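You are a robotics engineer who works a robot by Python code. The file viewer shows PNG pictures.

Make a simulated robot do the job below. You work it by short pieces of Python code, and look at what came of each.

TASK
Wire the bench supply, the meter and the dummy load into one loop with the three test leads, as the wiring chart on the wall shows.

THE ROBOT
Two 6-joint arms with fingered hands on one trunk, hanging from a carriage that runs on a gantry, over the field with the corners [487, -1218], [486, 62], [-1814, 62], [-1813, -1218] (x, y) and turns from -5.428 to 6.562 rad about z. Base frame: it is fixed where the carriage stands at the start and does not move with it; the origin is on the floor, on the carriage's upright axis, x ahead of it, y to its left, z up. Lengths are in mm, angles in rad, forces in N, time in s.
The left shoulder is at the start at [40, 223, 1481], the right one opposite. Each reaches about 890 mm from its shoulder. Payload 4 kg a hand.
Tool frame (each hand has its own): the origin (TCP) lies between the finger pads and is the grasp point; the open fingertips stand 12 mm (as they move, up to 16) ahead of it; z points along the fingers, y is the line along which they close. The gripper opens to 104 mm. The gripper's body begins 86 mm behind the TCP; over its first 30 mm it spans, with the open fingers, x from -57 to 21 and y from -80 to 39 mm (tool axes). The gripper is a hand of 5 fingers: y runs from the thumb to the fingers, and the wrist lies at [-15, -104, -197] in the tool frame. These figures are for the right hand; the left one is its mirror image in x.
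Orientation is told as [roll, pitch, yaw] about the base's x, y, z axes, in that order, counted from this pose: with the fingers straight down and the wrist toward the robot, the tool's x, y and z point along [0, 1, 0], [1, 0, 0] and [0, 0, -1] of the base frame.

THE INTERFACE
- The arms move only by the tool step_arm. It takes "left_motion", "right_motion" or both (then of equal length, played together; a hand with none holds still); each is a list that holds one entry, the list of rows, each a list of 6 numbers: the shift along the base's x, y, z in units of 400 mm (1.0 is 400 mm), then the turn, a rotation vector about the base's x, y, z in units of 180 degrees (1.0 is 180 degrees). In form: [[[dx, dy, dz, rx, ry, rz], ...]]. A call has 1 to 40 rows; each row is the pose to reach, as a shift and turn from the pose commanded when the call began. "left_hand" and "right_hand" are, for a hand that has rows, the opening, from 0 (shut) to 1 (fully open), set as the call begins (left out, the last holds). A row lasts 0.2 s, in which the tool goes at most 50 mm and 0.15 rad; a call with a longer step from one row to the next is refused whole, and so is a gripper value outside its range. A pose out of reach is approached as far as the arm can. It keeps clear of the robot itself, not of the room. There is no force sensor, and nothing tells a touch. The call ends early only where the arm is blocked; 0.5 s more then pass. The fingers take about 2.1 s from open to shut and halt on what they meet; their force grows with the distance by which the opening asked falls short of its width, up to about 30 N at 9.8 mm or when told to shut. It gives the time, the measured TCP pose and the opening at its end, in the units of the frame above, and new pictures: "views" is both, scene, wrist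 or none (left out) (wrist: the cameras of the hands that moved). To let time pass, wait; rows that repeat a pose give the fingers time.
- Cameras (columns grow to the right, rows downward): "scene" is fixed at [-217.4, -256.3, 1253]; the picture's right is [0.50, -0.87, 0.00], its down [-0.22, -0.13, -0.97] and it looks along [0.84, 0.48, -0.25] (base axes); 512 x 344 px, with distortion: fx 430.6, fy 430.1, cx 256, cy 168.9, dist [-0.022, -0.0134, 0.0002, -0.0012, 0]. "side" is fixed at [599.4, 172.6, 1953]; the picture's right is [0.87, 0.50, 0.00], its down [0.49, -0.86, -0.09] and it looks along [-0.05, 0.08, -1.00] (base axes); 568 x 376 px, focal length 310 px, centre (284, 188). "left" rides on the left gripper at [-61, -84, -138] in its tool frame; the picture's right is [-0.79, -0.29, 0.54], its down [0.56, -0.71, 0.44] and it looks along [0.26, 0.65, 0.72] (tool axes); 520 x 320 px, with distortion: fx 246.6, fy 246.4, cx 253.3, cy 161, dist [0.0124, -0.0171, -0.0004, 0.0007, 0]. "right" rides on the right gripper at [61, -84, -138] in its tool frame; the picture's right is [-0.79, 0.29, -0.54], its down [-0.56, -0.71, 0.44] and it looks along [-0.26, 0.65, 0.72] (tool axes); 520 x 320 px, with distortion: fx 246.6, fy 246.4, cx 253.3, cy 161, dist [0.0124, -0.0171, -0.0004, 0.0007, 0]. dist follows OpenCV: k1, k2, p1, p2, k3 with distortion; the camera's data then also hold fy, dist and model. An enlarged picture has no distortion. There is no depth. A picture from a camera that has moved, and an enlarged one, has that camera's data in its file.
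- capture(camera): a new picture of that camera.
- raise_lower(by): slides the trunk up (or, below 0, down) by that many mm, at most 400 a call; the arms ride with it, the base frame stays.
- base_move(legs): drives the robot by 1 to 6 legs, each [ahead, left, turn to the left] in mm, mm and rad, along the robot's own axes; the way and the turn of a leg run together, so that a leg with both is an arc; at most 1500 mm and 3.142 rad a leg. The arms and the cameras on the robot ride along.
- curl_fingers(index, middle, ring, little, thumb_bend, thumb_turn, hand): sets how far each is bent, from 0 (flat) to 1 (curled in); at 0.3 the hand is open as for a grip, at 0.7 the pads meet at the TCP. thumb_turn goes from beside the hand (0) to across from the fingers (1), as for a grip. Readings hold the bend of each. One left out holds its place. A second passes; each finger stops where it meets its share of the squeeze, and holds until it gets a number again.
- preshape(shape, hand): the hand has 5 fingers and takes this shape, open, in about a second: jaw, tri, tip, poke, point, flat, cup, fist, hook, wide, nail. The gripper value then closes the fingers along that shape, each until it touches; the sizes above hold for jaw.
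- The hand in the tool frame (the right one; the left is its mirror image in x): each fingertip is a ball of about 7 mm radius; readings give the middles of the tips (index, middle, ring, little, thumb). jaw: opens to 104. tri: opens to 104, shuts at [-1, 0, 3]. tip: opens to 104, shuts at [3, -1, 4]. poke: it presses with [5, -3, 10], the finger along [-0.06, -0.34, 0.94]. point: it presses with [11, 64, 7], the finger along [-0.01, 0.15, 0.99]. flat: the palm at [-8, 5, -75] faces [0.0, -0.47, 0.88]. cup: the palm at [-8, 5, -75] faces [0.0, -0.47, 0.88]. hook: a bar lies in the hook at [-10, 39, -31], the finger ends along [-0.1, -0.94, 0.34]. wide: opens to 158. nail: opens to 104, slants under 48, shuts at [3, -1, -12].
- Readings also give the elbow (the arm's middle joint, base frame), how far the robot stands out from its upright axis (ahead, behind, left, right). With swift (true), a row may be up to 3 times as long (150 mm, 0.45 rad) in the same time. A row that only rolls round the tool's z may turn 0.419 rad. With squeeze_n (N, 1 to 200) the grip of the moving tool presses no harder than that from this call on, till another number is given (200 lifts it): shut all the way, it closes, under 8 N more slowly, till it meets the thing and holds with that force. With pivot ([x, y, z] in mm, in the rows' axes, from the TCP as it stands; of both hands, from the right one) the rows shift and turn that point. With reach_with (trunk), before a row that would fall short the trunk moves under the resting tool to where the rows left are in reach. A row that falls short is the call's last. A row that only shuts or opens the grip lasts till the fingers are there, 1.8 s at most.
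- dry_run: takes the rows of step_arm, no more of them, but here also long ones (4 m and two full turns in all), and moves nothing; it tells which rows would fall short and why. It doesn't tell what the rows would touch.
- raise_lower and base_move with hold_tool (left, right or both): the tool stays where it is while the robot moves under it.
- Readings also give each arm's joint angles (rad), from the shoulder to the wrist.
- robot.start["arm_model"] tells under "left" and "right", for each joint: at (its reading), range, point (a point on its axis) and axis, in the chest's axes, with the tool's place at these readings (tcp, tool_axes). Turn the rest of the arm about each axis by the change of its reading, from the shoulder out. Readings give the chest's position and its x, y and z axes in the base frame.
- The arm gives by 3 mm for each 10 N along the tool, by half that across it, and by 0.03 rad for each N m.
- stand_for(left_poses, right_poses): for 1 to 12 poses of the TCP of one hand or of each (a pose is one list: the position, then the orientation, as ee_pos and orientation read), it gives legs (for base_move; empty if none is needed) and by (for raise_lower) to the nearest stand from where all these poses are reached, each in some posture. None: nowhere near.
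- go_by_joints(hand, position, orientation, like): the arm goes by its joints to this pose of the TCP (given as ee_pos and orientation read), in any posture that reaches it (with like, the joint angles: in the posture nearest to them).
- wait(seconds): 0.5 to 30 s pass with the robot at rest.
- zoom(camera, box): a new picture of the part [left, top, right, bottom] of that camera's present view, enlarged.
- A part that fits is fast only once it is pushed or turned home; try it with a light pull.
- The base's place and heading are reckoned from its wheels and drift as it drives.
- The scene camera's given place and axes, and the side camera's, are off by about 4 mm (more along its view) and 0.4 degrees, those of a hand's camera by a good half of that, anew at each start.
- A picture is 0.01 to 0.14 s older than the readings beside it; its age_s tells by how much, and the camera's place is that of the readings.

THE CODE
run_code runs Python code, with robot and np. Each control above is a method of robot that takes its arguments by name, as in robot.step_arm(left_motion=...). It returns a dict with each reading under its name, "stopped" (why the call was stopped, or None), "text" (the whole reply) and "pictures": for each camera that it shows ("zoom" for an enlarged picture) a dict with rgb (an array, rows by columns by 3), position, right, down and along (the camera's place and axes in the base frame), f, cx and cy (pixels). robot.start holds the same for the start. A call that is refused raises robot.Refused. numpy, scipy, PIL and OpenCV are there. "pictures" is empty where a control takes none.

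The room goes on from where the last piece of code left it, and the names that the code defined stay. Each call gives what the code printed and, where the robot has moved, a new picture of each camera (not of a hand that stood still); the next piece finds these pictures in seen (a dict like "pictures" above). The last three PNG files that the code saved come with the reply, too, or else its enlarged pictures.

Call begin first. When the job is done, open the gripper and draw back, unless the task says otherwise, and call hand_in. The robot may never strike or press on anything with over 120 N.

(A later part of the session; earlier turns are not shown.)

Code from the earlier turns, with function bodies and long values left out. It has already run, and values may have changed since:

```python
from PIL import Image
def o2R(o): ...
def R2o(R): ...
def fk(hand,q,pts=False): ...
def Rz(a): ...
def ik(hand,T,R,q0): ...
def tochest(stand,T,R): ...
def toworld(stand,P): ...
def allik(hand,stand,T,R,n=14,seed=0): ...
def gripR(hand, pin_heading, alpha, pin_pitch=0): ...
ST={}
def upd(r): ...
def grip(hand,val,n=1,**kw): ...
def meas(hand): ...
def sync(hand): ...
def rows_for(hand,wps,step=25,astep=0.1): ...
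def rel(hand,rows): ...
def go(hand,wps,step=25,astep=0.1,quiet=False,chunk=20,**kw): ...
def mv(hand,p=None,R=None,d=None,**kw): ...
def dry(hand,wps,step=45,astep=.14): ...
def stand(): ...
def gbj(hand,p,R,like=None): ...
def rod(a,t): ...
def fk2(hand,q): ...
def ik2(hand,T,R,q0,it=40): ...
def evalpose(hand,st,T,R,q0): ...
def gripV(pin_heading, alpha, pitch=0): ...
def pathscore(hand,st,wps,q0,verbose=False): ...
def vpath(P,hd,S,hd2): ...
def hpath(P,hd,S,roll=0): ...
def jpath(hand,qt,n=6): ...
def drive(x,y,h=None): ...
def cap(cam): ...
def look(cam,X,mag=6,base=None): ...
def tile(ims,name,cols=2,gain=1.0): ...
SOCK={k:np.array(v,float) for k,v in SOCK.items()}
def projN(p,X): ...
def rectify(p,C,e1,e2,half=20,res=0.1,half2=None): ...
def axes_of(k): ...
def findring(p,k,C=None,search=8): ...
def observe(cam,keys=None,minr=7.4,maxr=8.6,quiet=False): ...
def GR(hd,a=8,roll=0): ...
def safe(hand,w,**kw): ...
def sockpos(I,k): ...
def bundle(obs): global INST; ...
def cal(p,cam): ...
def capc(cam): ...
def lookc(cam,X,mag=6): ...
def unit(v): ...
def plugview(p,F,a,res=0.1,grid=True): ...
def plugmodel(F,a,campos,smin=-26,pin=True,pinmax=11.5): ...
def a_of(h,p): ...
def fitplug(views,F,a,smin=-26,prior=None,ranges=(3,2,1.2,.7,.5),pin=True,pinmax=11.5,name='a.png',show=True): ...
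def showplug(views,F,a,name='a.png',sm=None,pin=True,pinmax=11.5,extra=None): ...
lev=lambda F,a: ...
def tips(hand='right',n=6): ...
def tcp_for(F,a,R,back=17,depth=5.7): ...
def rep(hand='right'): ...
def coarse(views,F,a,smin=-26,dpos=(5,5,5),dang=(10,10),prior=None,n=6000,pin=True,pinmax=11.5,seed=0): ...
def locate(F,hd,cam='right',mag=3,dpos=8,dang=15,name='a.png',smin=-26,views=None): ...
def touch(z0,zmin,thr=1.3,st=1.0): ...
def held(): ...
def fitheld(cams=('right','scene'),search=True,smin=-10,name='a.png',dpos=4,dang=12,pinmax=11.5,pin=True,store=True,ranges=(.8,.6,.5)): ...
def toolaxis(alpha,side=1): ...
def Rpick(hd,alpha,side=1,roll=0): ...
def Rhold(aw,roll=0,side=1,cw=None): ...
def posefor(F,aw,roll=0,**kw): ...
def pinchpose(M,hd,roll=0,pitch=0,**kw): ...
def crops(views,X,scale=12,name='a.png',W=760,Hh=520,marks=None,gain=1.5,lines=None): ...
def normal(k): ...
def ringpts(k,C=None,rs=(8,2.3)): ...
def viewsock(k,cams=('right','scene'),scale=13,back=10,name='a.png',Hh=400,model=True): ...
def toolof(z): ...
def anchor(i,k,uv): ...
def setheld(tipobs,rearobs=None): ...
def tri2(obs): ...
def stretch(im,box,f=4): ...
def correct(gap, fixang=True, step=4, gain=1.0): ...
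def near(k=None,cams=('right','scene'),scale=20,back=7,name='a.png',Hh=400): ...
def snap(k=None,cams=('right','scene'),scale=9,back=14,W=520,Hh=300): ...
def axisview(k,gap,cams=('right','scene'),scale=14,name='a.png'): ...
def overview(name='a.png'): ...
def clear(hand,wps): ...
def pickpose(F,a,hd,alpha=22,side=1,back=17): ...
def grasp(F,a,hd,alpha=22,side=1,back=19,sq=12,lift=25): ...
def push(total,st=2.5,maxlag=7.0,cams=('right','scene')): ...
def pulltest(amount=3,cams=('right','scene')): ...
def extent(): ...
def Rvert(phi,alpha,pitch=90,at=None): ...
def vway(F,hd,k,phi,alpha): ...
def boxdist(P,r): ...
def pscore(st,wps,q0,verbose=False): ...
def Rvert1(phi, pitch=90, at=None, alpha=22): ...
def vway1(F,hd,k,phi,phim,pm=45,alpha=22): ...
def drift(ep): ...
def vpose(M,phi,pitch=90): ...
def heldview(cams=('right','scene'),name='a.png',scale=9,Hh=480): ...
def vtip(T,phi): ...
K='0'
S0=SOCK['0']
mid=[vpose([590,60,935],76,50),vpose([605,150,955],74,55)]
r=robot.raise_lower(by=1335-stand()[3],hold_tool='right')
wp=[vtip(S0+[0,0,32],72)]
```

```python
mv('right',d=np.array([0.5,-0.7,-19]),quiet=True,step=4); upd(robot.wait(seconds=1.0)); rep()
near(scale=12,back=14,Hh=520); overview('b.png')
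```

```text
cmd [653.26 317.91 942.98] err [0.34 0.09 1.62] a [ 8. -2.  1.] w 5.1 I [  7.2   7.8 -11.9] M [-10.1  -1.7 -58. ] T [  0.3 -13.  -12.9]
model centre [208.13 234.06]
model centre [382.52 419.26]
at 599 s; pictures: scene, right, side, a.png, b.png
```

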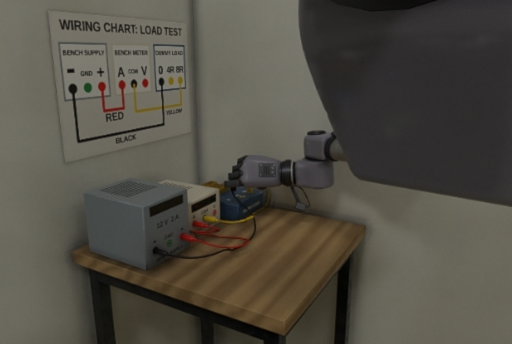

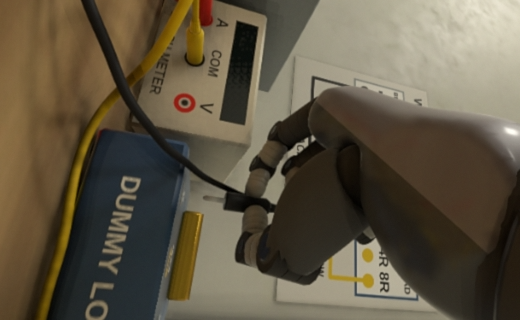

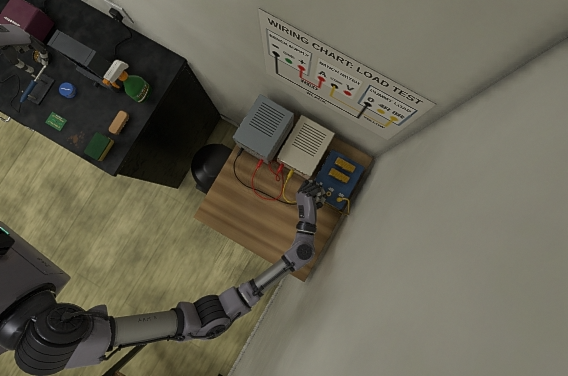

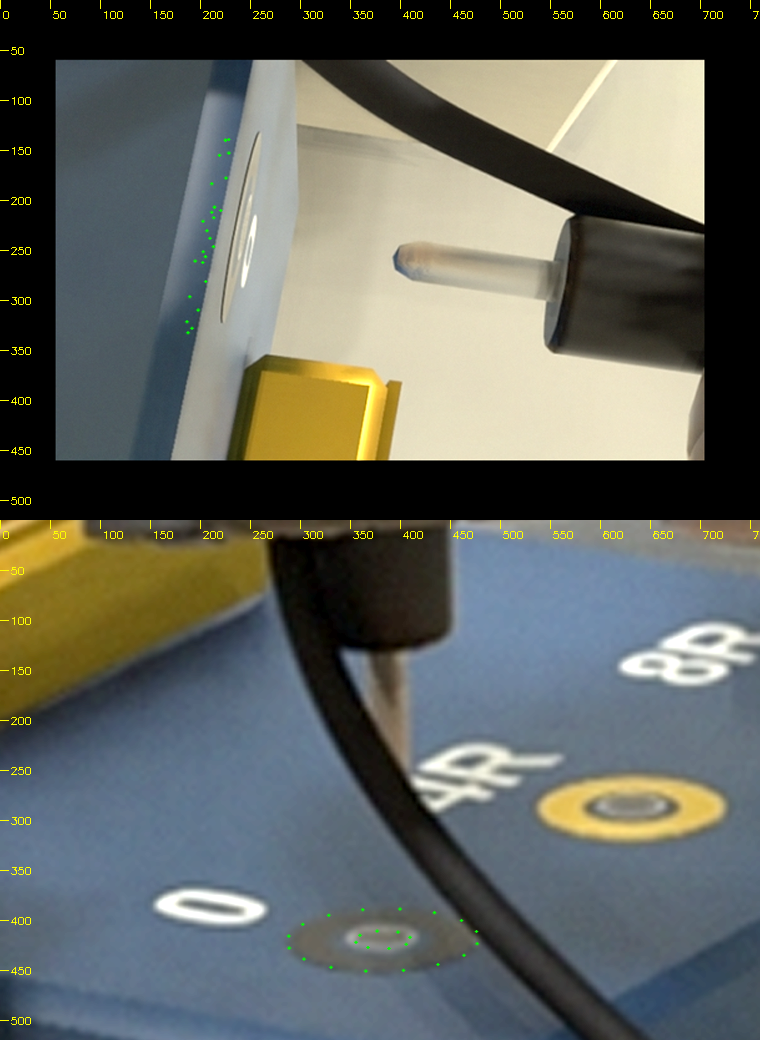

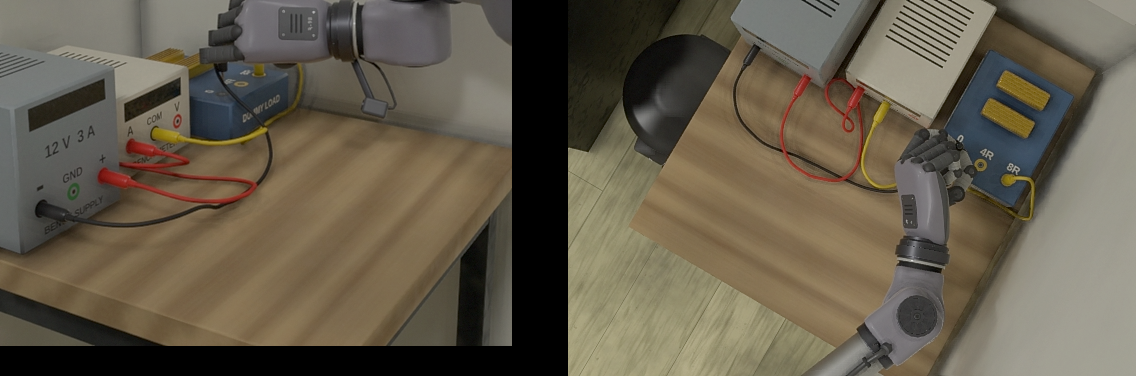

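```python
anchor(0,K,(241,227.5)); anchor(1,K,(382,419))
setheld([(392,259),(392,277)],[(911,335),(383,-222)])
correct(4)
near(scale=16,back=9,Hh=480)
```

```text
anchor 0 [32.87 -6.56]
anchor 1 [-0.52 -0.26]
rear [652.43 308.61 954.22] [0.29, 1.17] len 44.5
tip [652.63 309.18 909.7 ] [0.01, 0.05] head 70.0 pitch -89.2 [21.58 -9.89 -2.78] [ 0.91 -0.27  0.32]
gap 12.4 lateral [ 0.78 -0.73  0.  ]
shift [-0.78  0.73 -8.4 ] turn [-0.74  0.27  0.  ]
cmd [652.65 319.09 934.44] err [-1.05 -0.19  0.86] a [ 9. -3.  0.] w 5.1 I [  7.2   7.8 -11.9] M [-10.1  -1.7 -58. ] T [  0.3 -13.  -12.9]
model centre [234.31 218.85]
model centre [382.16 376.51]
at 600 s; pictures: scene, right, side, a.png
```

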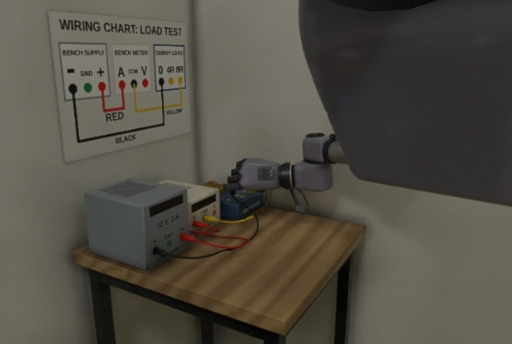

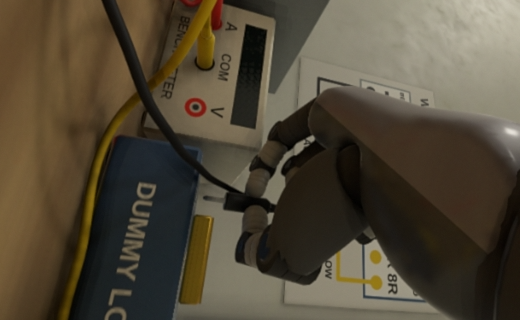

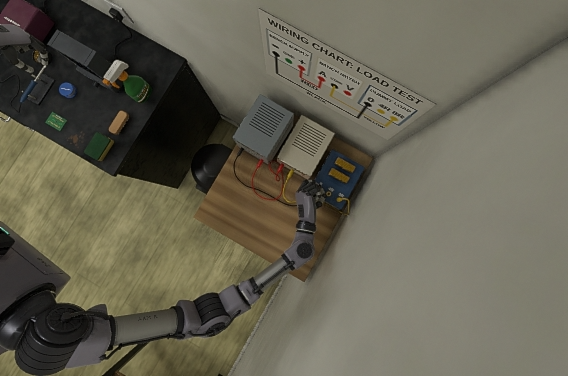

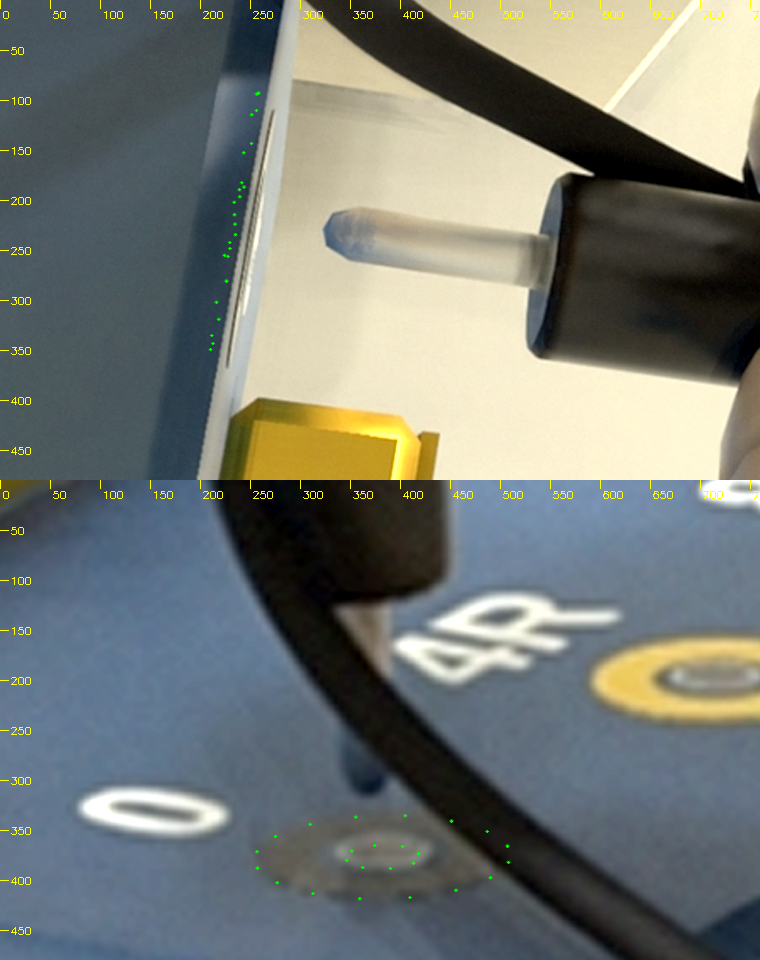

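```python
anchor(0,K,(251,238)); anchor(1,K,(382,377))
setheld([(323,232),(368,316)])
correct(1.8,fixang=False,step=2)
near(scale=16,back=8,Hh=440)
```

```text
anchor 0 [16.69 19.15]
anchor 1 [-0.16  0.49]
tip [650.83 310.2  901.54] [0.0, 0.01] head 87.0 pitch -89.9 [20.79 -7.1  -2.39] [ 0.91 -0.27  0.32]
gap 4.24 lateral [-1.03  0.3   0.  ]
shift [ 1.03 -0.3  -2.44] turn [0. 0. 0.]
cmd [653.68 318.8  932.  ] err [ 0.42 -0.7   1.3 ] a [ 9. -3.  0.] w 5.1 I [  7.2   7.8 -11.9] M [-10.1  -1.7 -58. ] T [  0.3 -13.  -12.9]
model centre [250.57 201.23]
model centre [381.92 341.34]
at 602 s; pictures: scene, side, a.png
```

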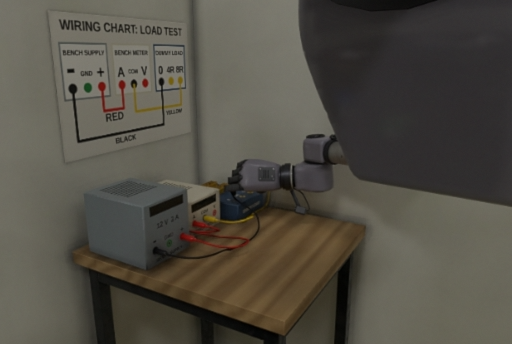

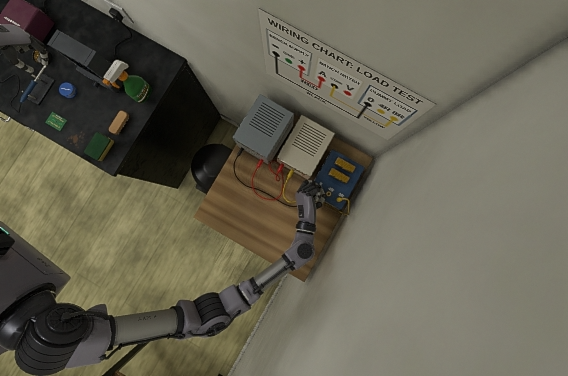

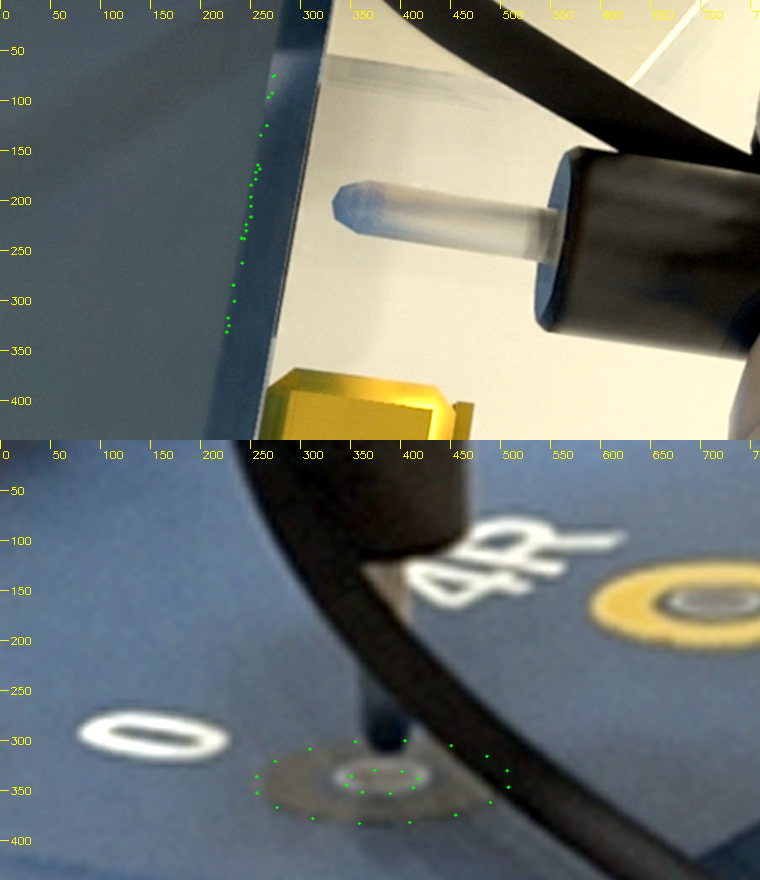

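```python
anchor(0,K,(296.5,211)); anchor(1,K,(382,341.5))
setheld([(332,203),(387,314)])
correct(1.2,fixang=False,step=2)
near(scale=16,back=8,Hh=440,name='b.png')
```

```text
anchor 0 [45.93  9.77]
anchor 1 [0.08 0.16]
tip [651.17 309.06 899.35] [0.02, 0.07] head 88.8 pitch -89.8 [22.2  -8.63 -2.68] [ 0.91 -0.27  0.32]
gap 2.05 lateral [-0.69 -0.84  0.  ]
shift [ 0.69  0.84 -0.85] turn [0. 0. 0.]
cmd [654.36 319.64 931.15] err [-1.06  0.46  1.35] a [ 9. -3.  0.] w 5.1 I [  7.2   7.8 -11.9] M [-10.1  -1.7 -58. ] T [  0.3 -13.  -12.9]
model centre [251.15 201.02]
model centre [381.92 341.34]
at 603 s; pictures: scene, side, b.png
```

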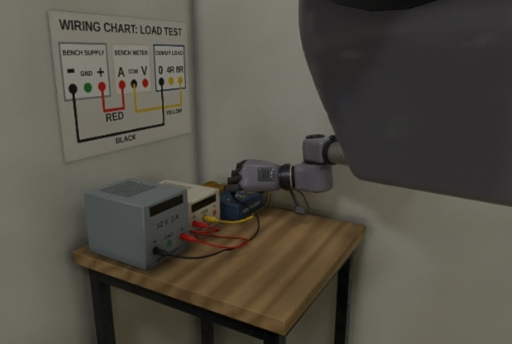

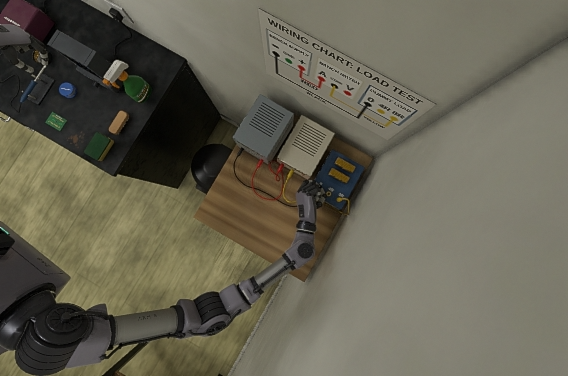

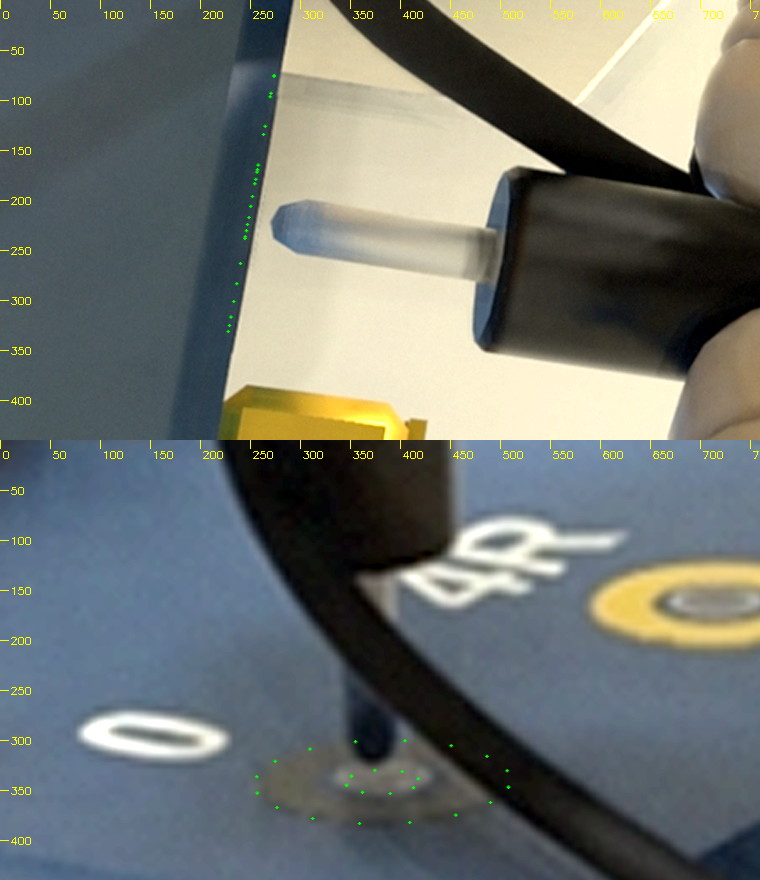

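```python
mv('right',d=np.array([0.15,-0.45,0]),quiet=True,step=1.0)
mv('right',d=normal(K)*4.2,quiet=True,step=1.0); upd(robot.wait(seconds=.6)); rep()
near(scale=16,back=8,Hh=440)
```

```text
cmd [654.51 319.19 926.95] err [ 0.59 -0.09  0.95] a [ 9. -3.  0.] w 5.1 I [  7.2   7.8 -11.9] M [-10.1  -1.7 -58. ] T [  0.3 -13.  -12.9]
model centre [251.73 201.01]
model centre [381.92 341.34]
at 606 s; pictures: scene, right, side, a.png
```

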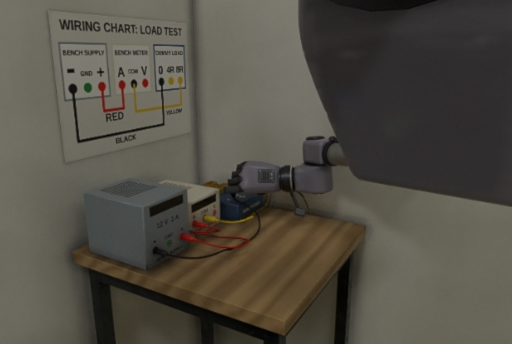

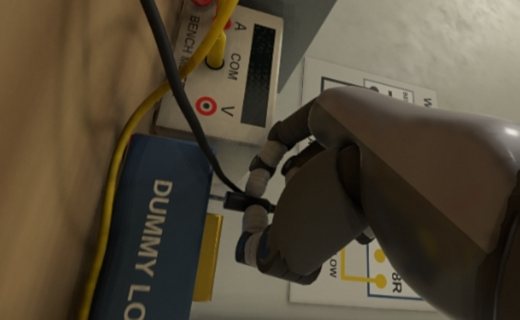

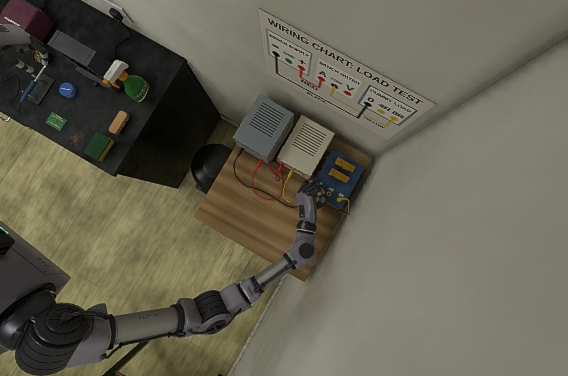

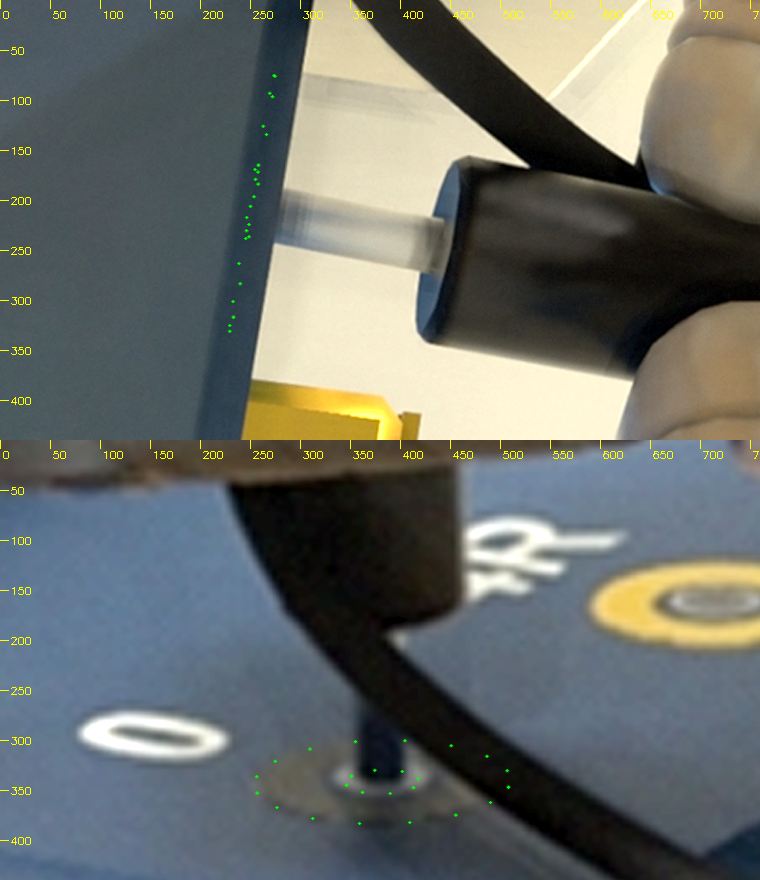

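```python
grip('right',0.0,n=1,squeeze_n=16)
push(10,st=2.5,maxlag=5.5)
```

```text
pushed 2.5 moved 1.5 err [ 0.09 -0.69  1.95] w 2.3 I [7.6, 7.4, -10.8] T [-0.4, -12.4, -13.5]
pushed 5.0 moved 4.8 err [0.19 0.31 1.15] w 1.8 I [5.6, 7.2, -11.6] T [-2.1, -11.3, -13.0]
pushed 7.5 moved 6.3 err [-0.01  0.21  2.15] w 1.8 I [5.7, 5.6, -11.2] T [-2.1, -11.3, -13.0]
pushed 10.0 moved 7.7 err [0.09 0.41 3.25] w 1.9 I [5.7, 5.6, -11.2] T [-2.6, -10.1, -12.5]
at 611 s; pictures: scene, right, side, t.png, a.png
```

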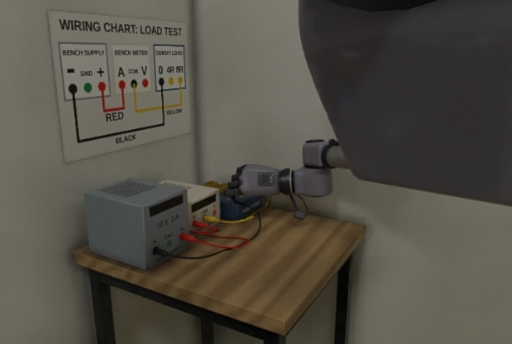

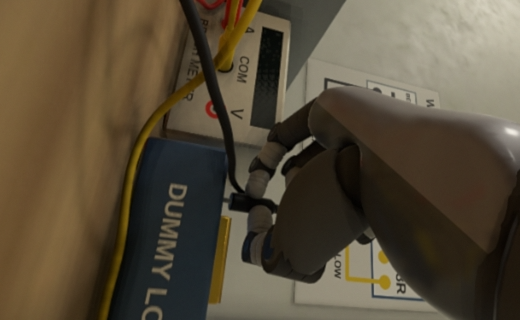

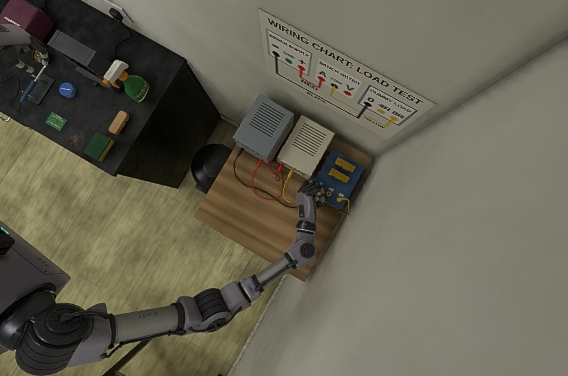

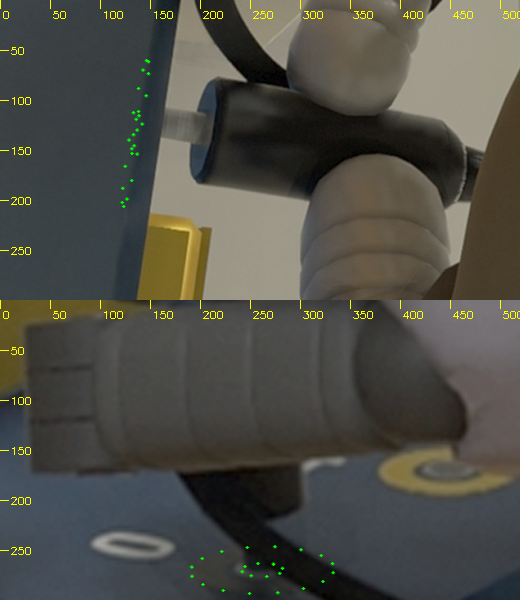

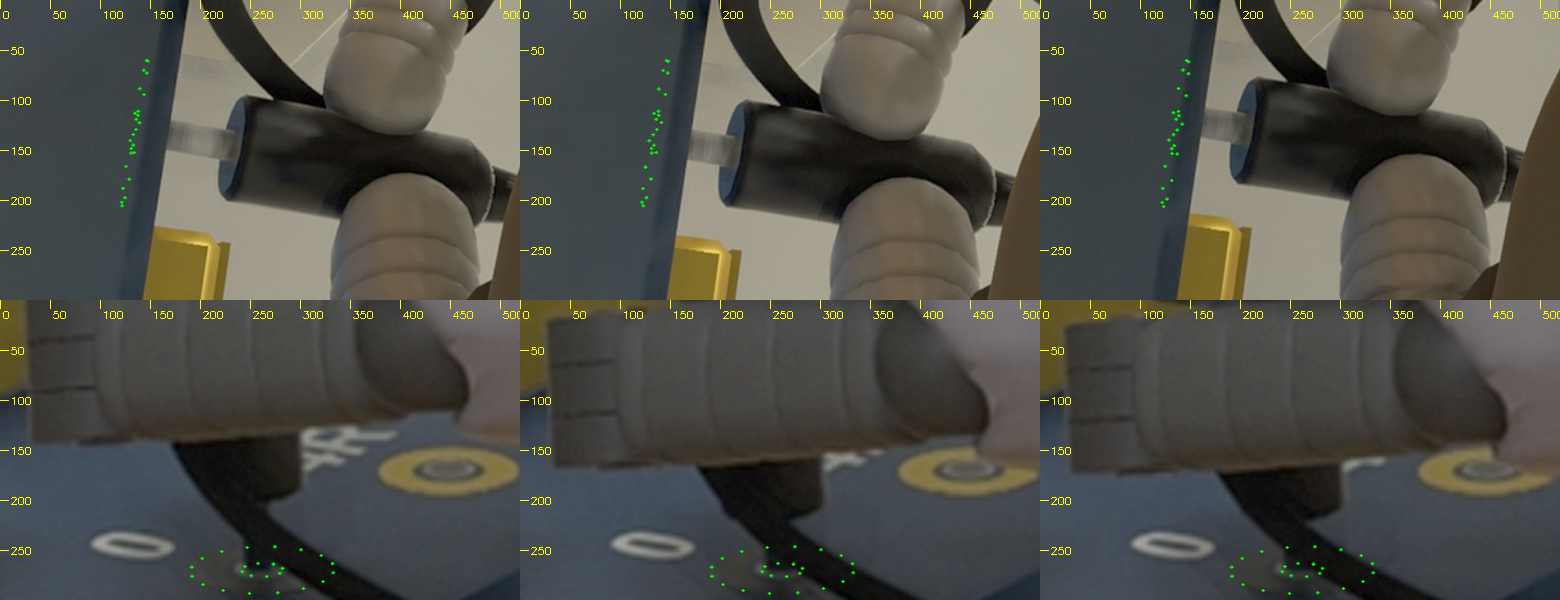

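```python
rep(); print(ST['right_joint angles'])
v=[lookc(c,SOCK[K]+np.array([0,0,14]),6 if c!='right' else 4.5) for c in ('right','scene','side')]
n=normal(K); F=SOCK[K]-7*n; ims=[]
for z in v:
    P,N=plugmodel(F,n,z['position'],-27,False)
    crops([z],F-5*n,scale=14,Hh=480,name='t.png',lines=list(P)+ringpts(K),marks=[F,F-30*n]); ims.append(np.array(Image.open('t.png')))
tile(ims,'a.png',cols=2,gain=1.6)
```

```text
cmd [654.51 319.19 916.95] err [0.09 0.41 3.25] a [10. -1.  3.] w 1.9 I [  5.7   5.6 -11.2] M [-10.1  -1.7 -58. ] T [ -2.6 -10.1 -12.5]
[0.37, 0.642, 0.0, 0.981, 2.159, -0.791, -2.791]
at 611 s; pictures: t.png, a.png
```

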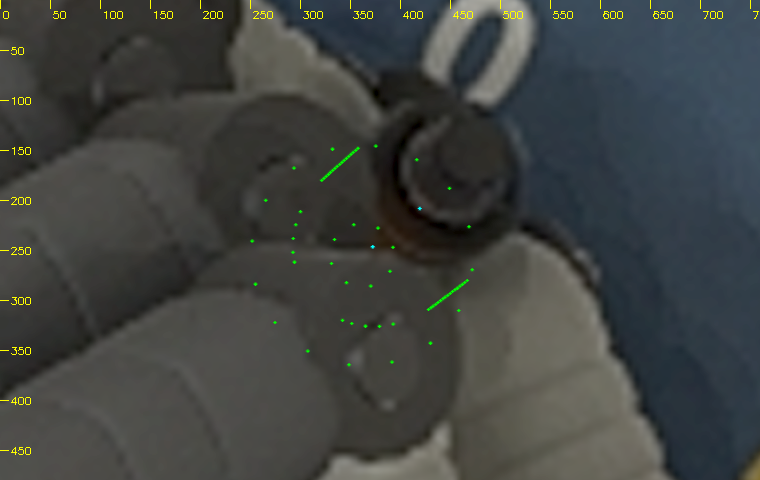

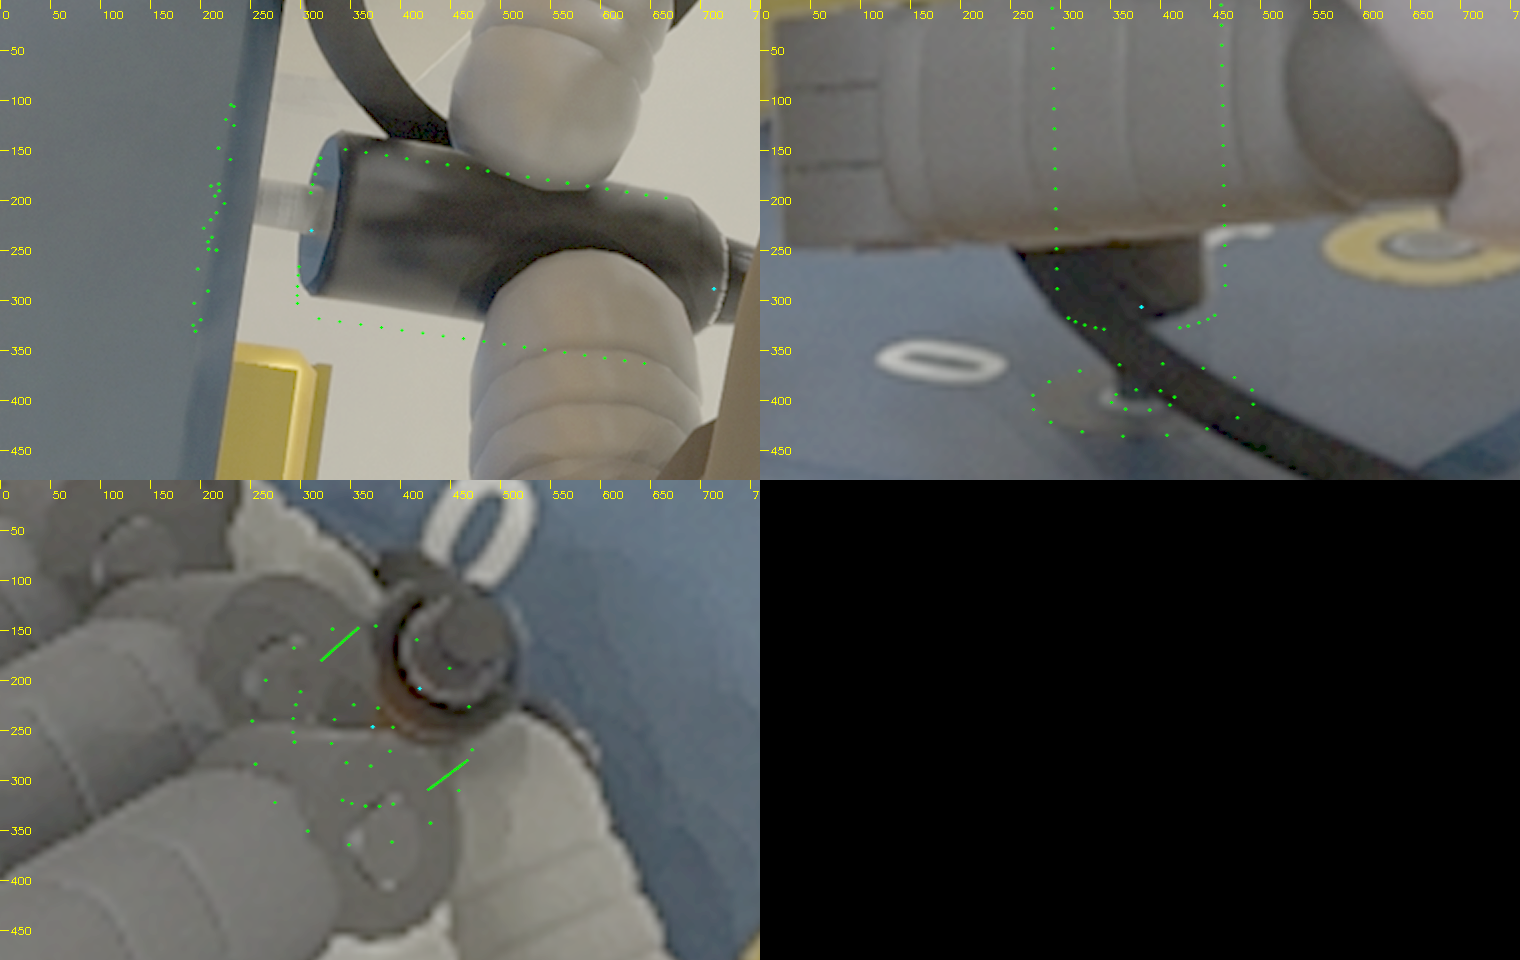

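```python
def three(gap,name='a.png',scale=14):
    v=[lookc(c,SOCK[K]+np.array([0,0,14]),6 if c!='right' else 4.5) for c in ('right','scene','side')]
    n=normal(K); F=SOCK[K]-gap*n; ims=[]
    for z in v:
        P,N=plugmodel(F,n,z['position'],-27,False)
        crops([z],F-5*n,scale=scale,Hh=480,name='t.png',lines=list(P)+ringpts(K),marks=[F,F-30*n]); ims.append(np.array(Image.open('t.png')))
    tile(ims,name,cols=2,gain=1.6)
def tips():
    p,R=meas('right'); I=p+R@np.array(ST['right_fingertips'][0]); T=p+R@np.array(ST['right_fingertips'][4]); print('I',I-SOCK[K],'T',T-SOCK[K],'mid',(I+T)/2-SOCK[K],'dist',np.linalg.norm(I-T).round(1))
tips()
mv('right',d=np.array([0,0.8,2.5]),quiet=True,step=1.0); upd(robot.wait(seconds=.5)); rep()
grip('right',0.125); upd(robot.wait(seconds=.5)); rep(); tips()
three(7)
```

```text
I [-7.32  0.32 22.84] T [ 9.37 -4.75 26.44] mid [ 1.02 -2.22 24.64] dist 17.8
cmd [654.51 319.99 919.45] err [ 0.09 -0.59  0.95] a [ 8. -1.  5.] w 1.9 I [  5.7   5.6 -11.2] M [-10.1  -1.7 -58. ] T [ -2.6 -10.1 -12.5]
cmd [654.51 319.99 919.45] err [ 1.49 -0.99  0.45] a [ 8. -1.  3.] w 14.6 I [  6.8  13.4 -12.1] M [ -9.3  -4.1 -48. ] T [ -0.1 -15.3 -13.5]
I [-13.52   1.47  23.99] T [14.22 -8.65 22.79] mid [ 0.35 -3.59 23.39] dist 29.6
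at 614 s; pictures: scene, right, side, t.png, a.png
```

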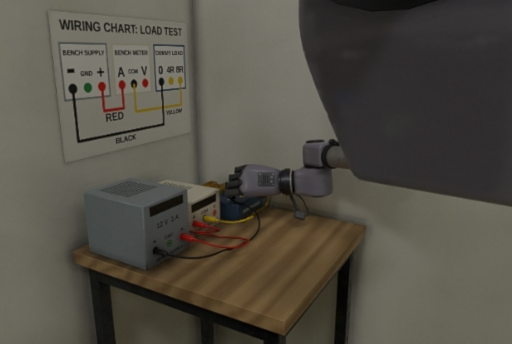

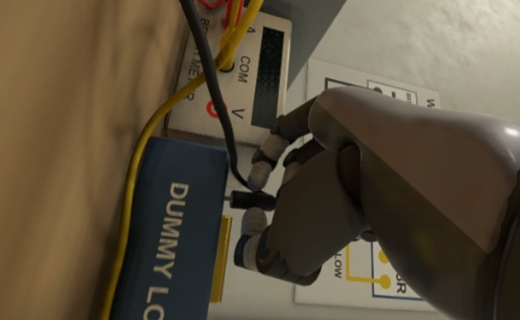

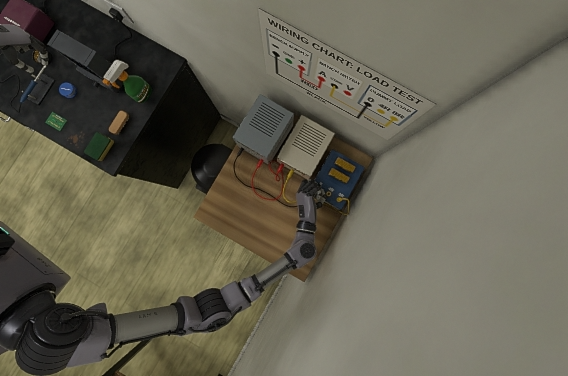

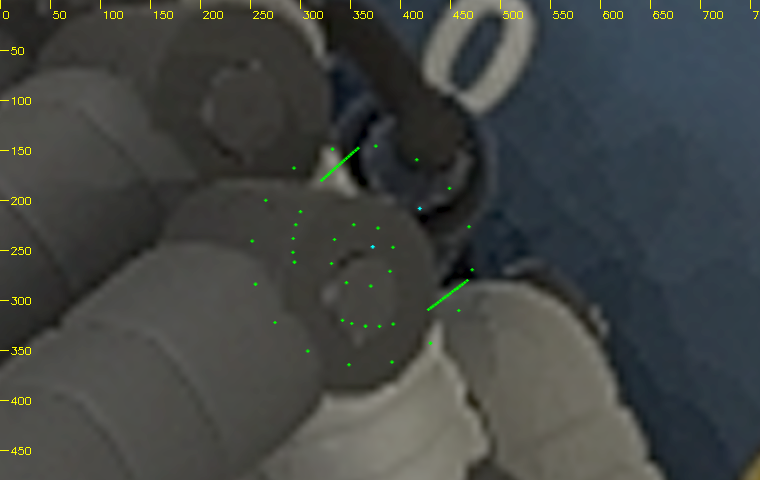

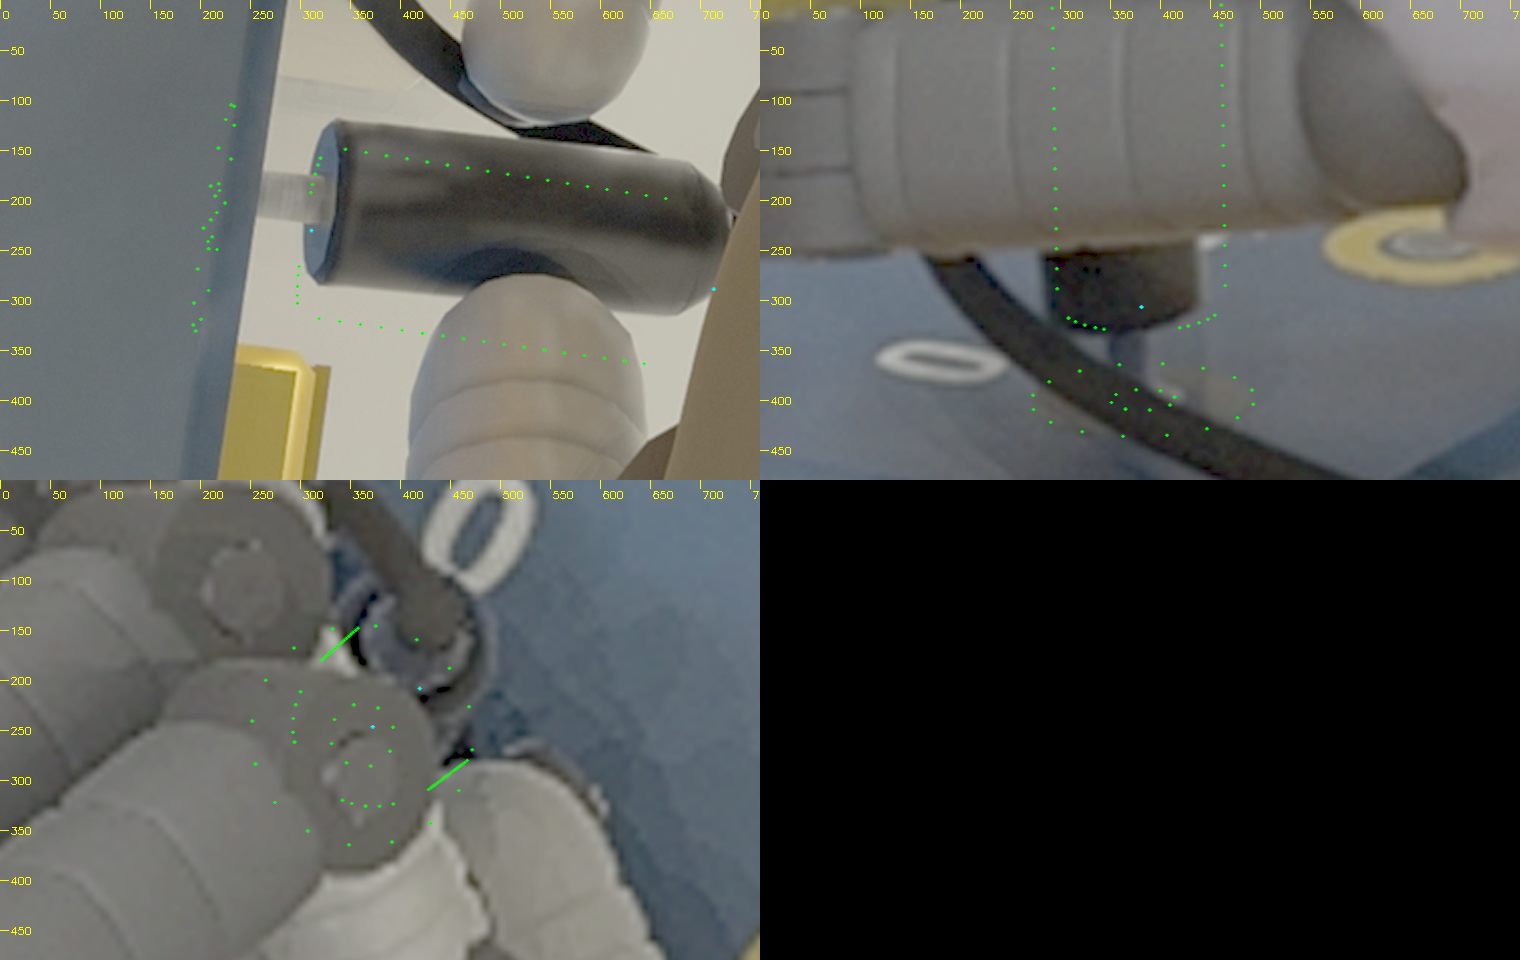

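```python
mv('right',d=np.array([-0.6,3.6,3.0]),quiet=True,step=1.2); upd(robot.wait(seconds=.6)); rep(); tips()
three(7)
z=lookc('side',SOCK['4']+[-10,0,10],6); crops([z],SOCK['4']+[-15,0,0],scale=9,Hh=480,name='b.png',lines=ringpts('4')+ringpts('0'))
```

```text
cmd [653.91 323.59 922.45] err [-2.01 -0.59  1.95] a [ 7. -3.  3.] w 13.2 I [  6.7  13.2 -11.7] M [ -9.3  -4.1 -48. ] T [ -0.1 -15.3 -13.5]
I [-17.3    5.78  28.37] T [10.12 -4.65 27.32] mid [-3.59  0.57 27.85] dist 29.4
at 616 s; pictures: scene, right, side, t.png, a.png, b.png
```

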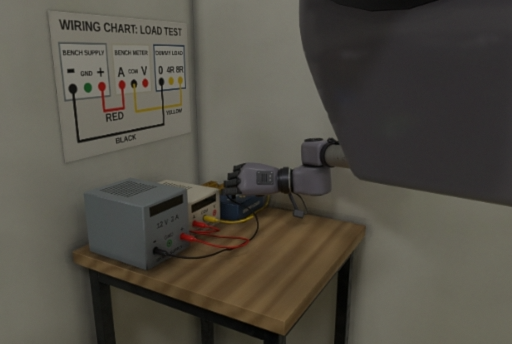

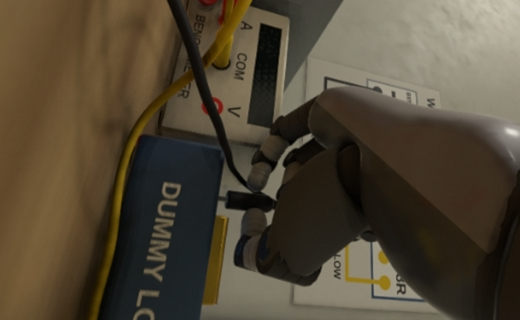

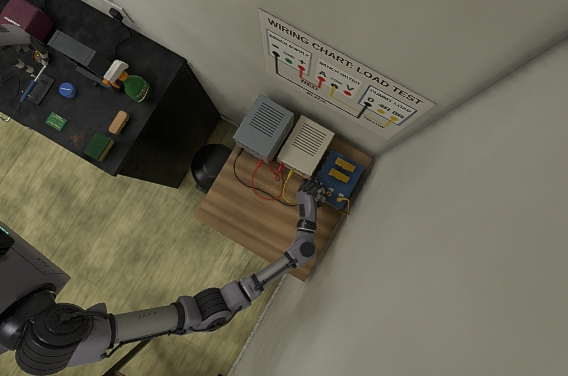

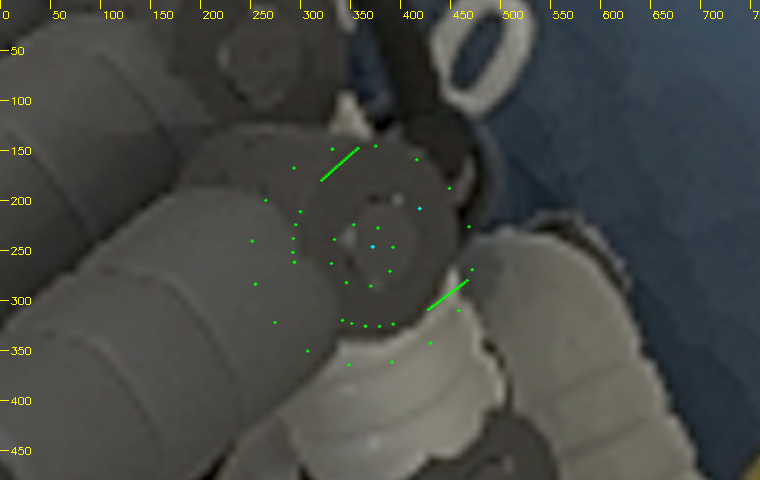

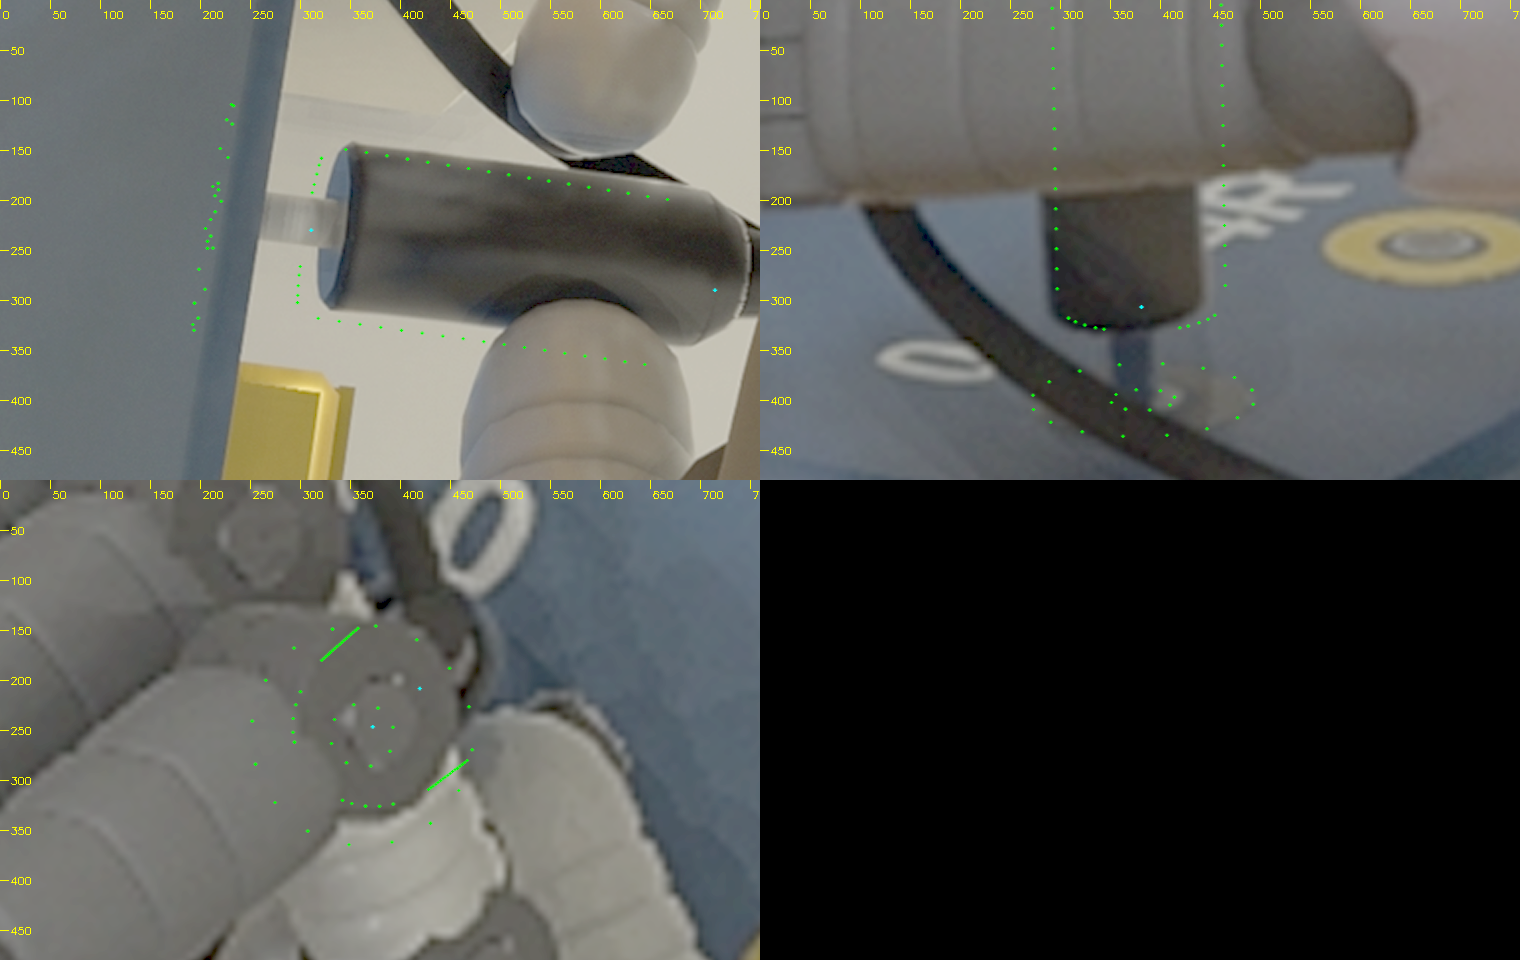

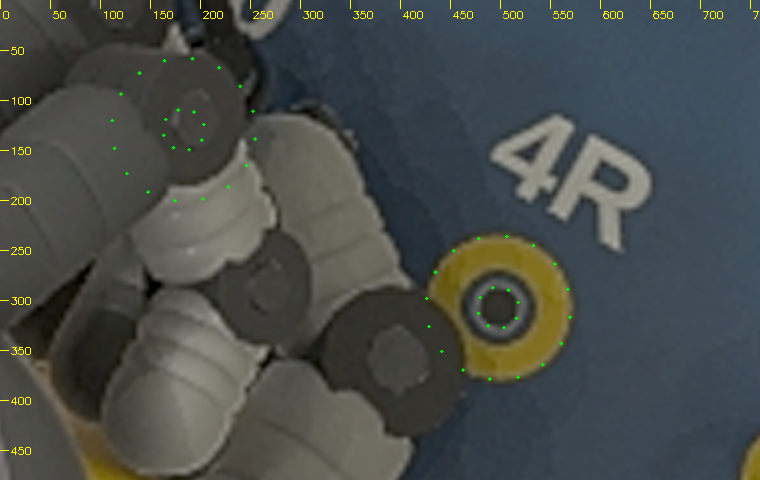

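```python
grip('right',0.0,n=1,squeeze_n=5); upd(robot.wait(seconds=1.5)); rep()
grip('right',0.0,n=1,squeeze_n=14); upd(robot.wait(seconds=2)); rep(); tips()
three(7)
```

```text
cmd [653.91 323.59 922.45] err [-1.11 -0.39  0.65] a [ 7. -3.  3.] w 6.5 I [  6.6   7.4 -12.1] M [ -9.9  -3.3 -57.2] T [  0.1 -14.3 -13.4]
cmd [653.91 323.59 922.45] err [-1.31 -0.69  0.25] a [ 8. -1.  3.] w 5.5 I [  6.6   7.4 -12.1] M [-10.1  -3.5 -57.4] T [  0.5 -13.3 -12.5]
I [-11.5    3.26  25.32] T [ 9.08 -3.25 25.28] mid [-1.21  0.01 25.3 ] dist 21.6
at 621 s; pictures: scene, right, side, t.png, a.png
```

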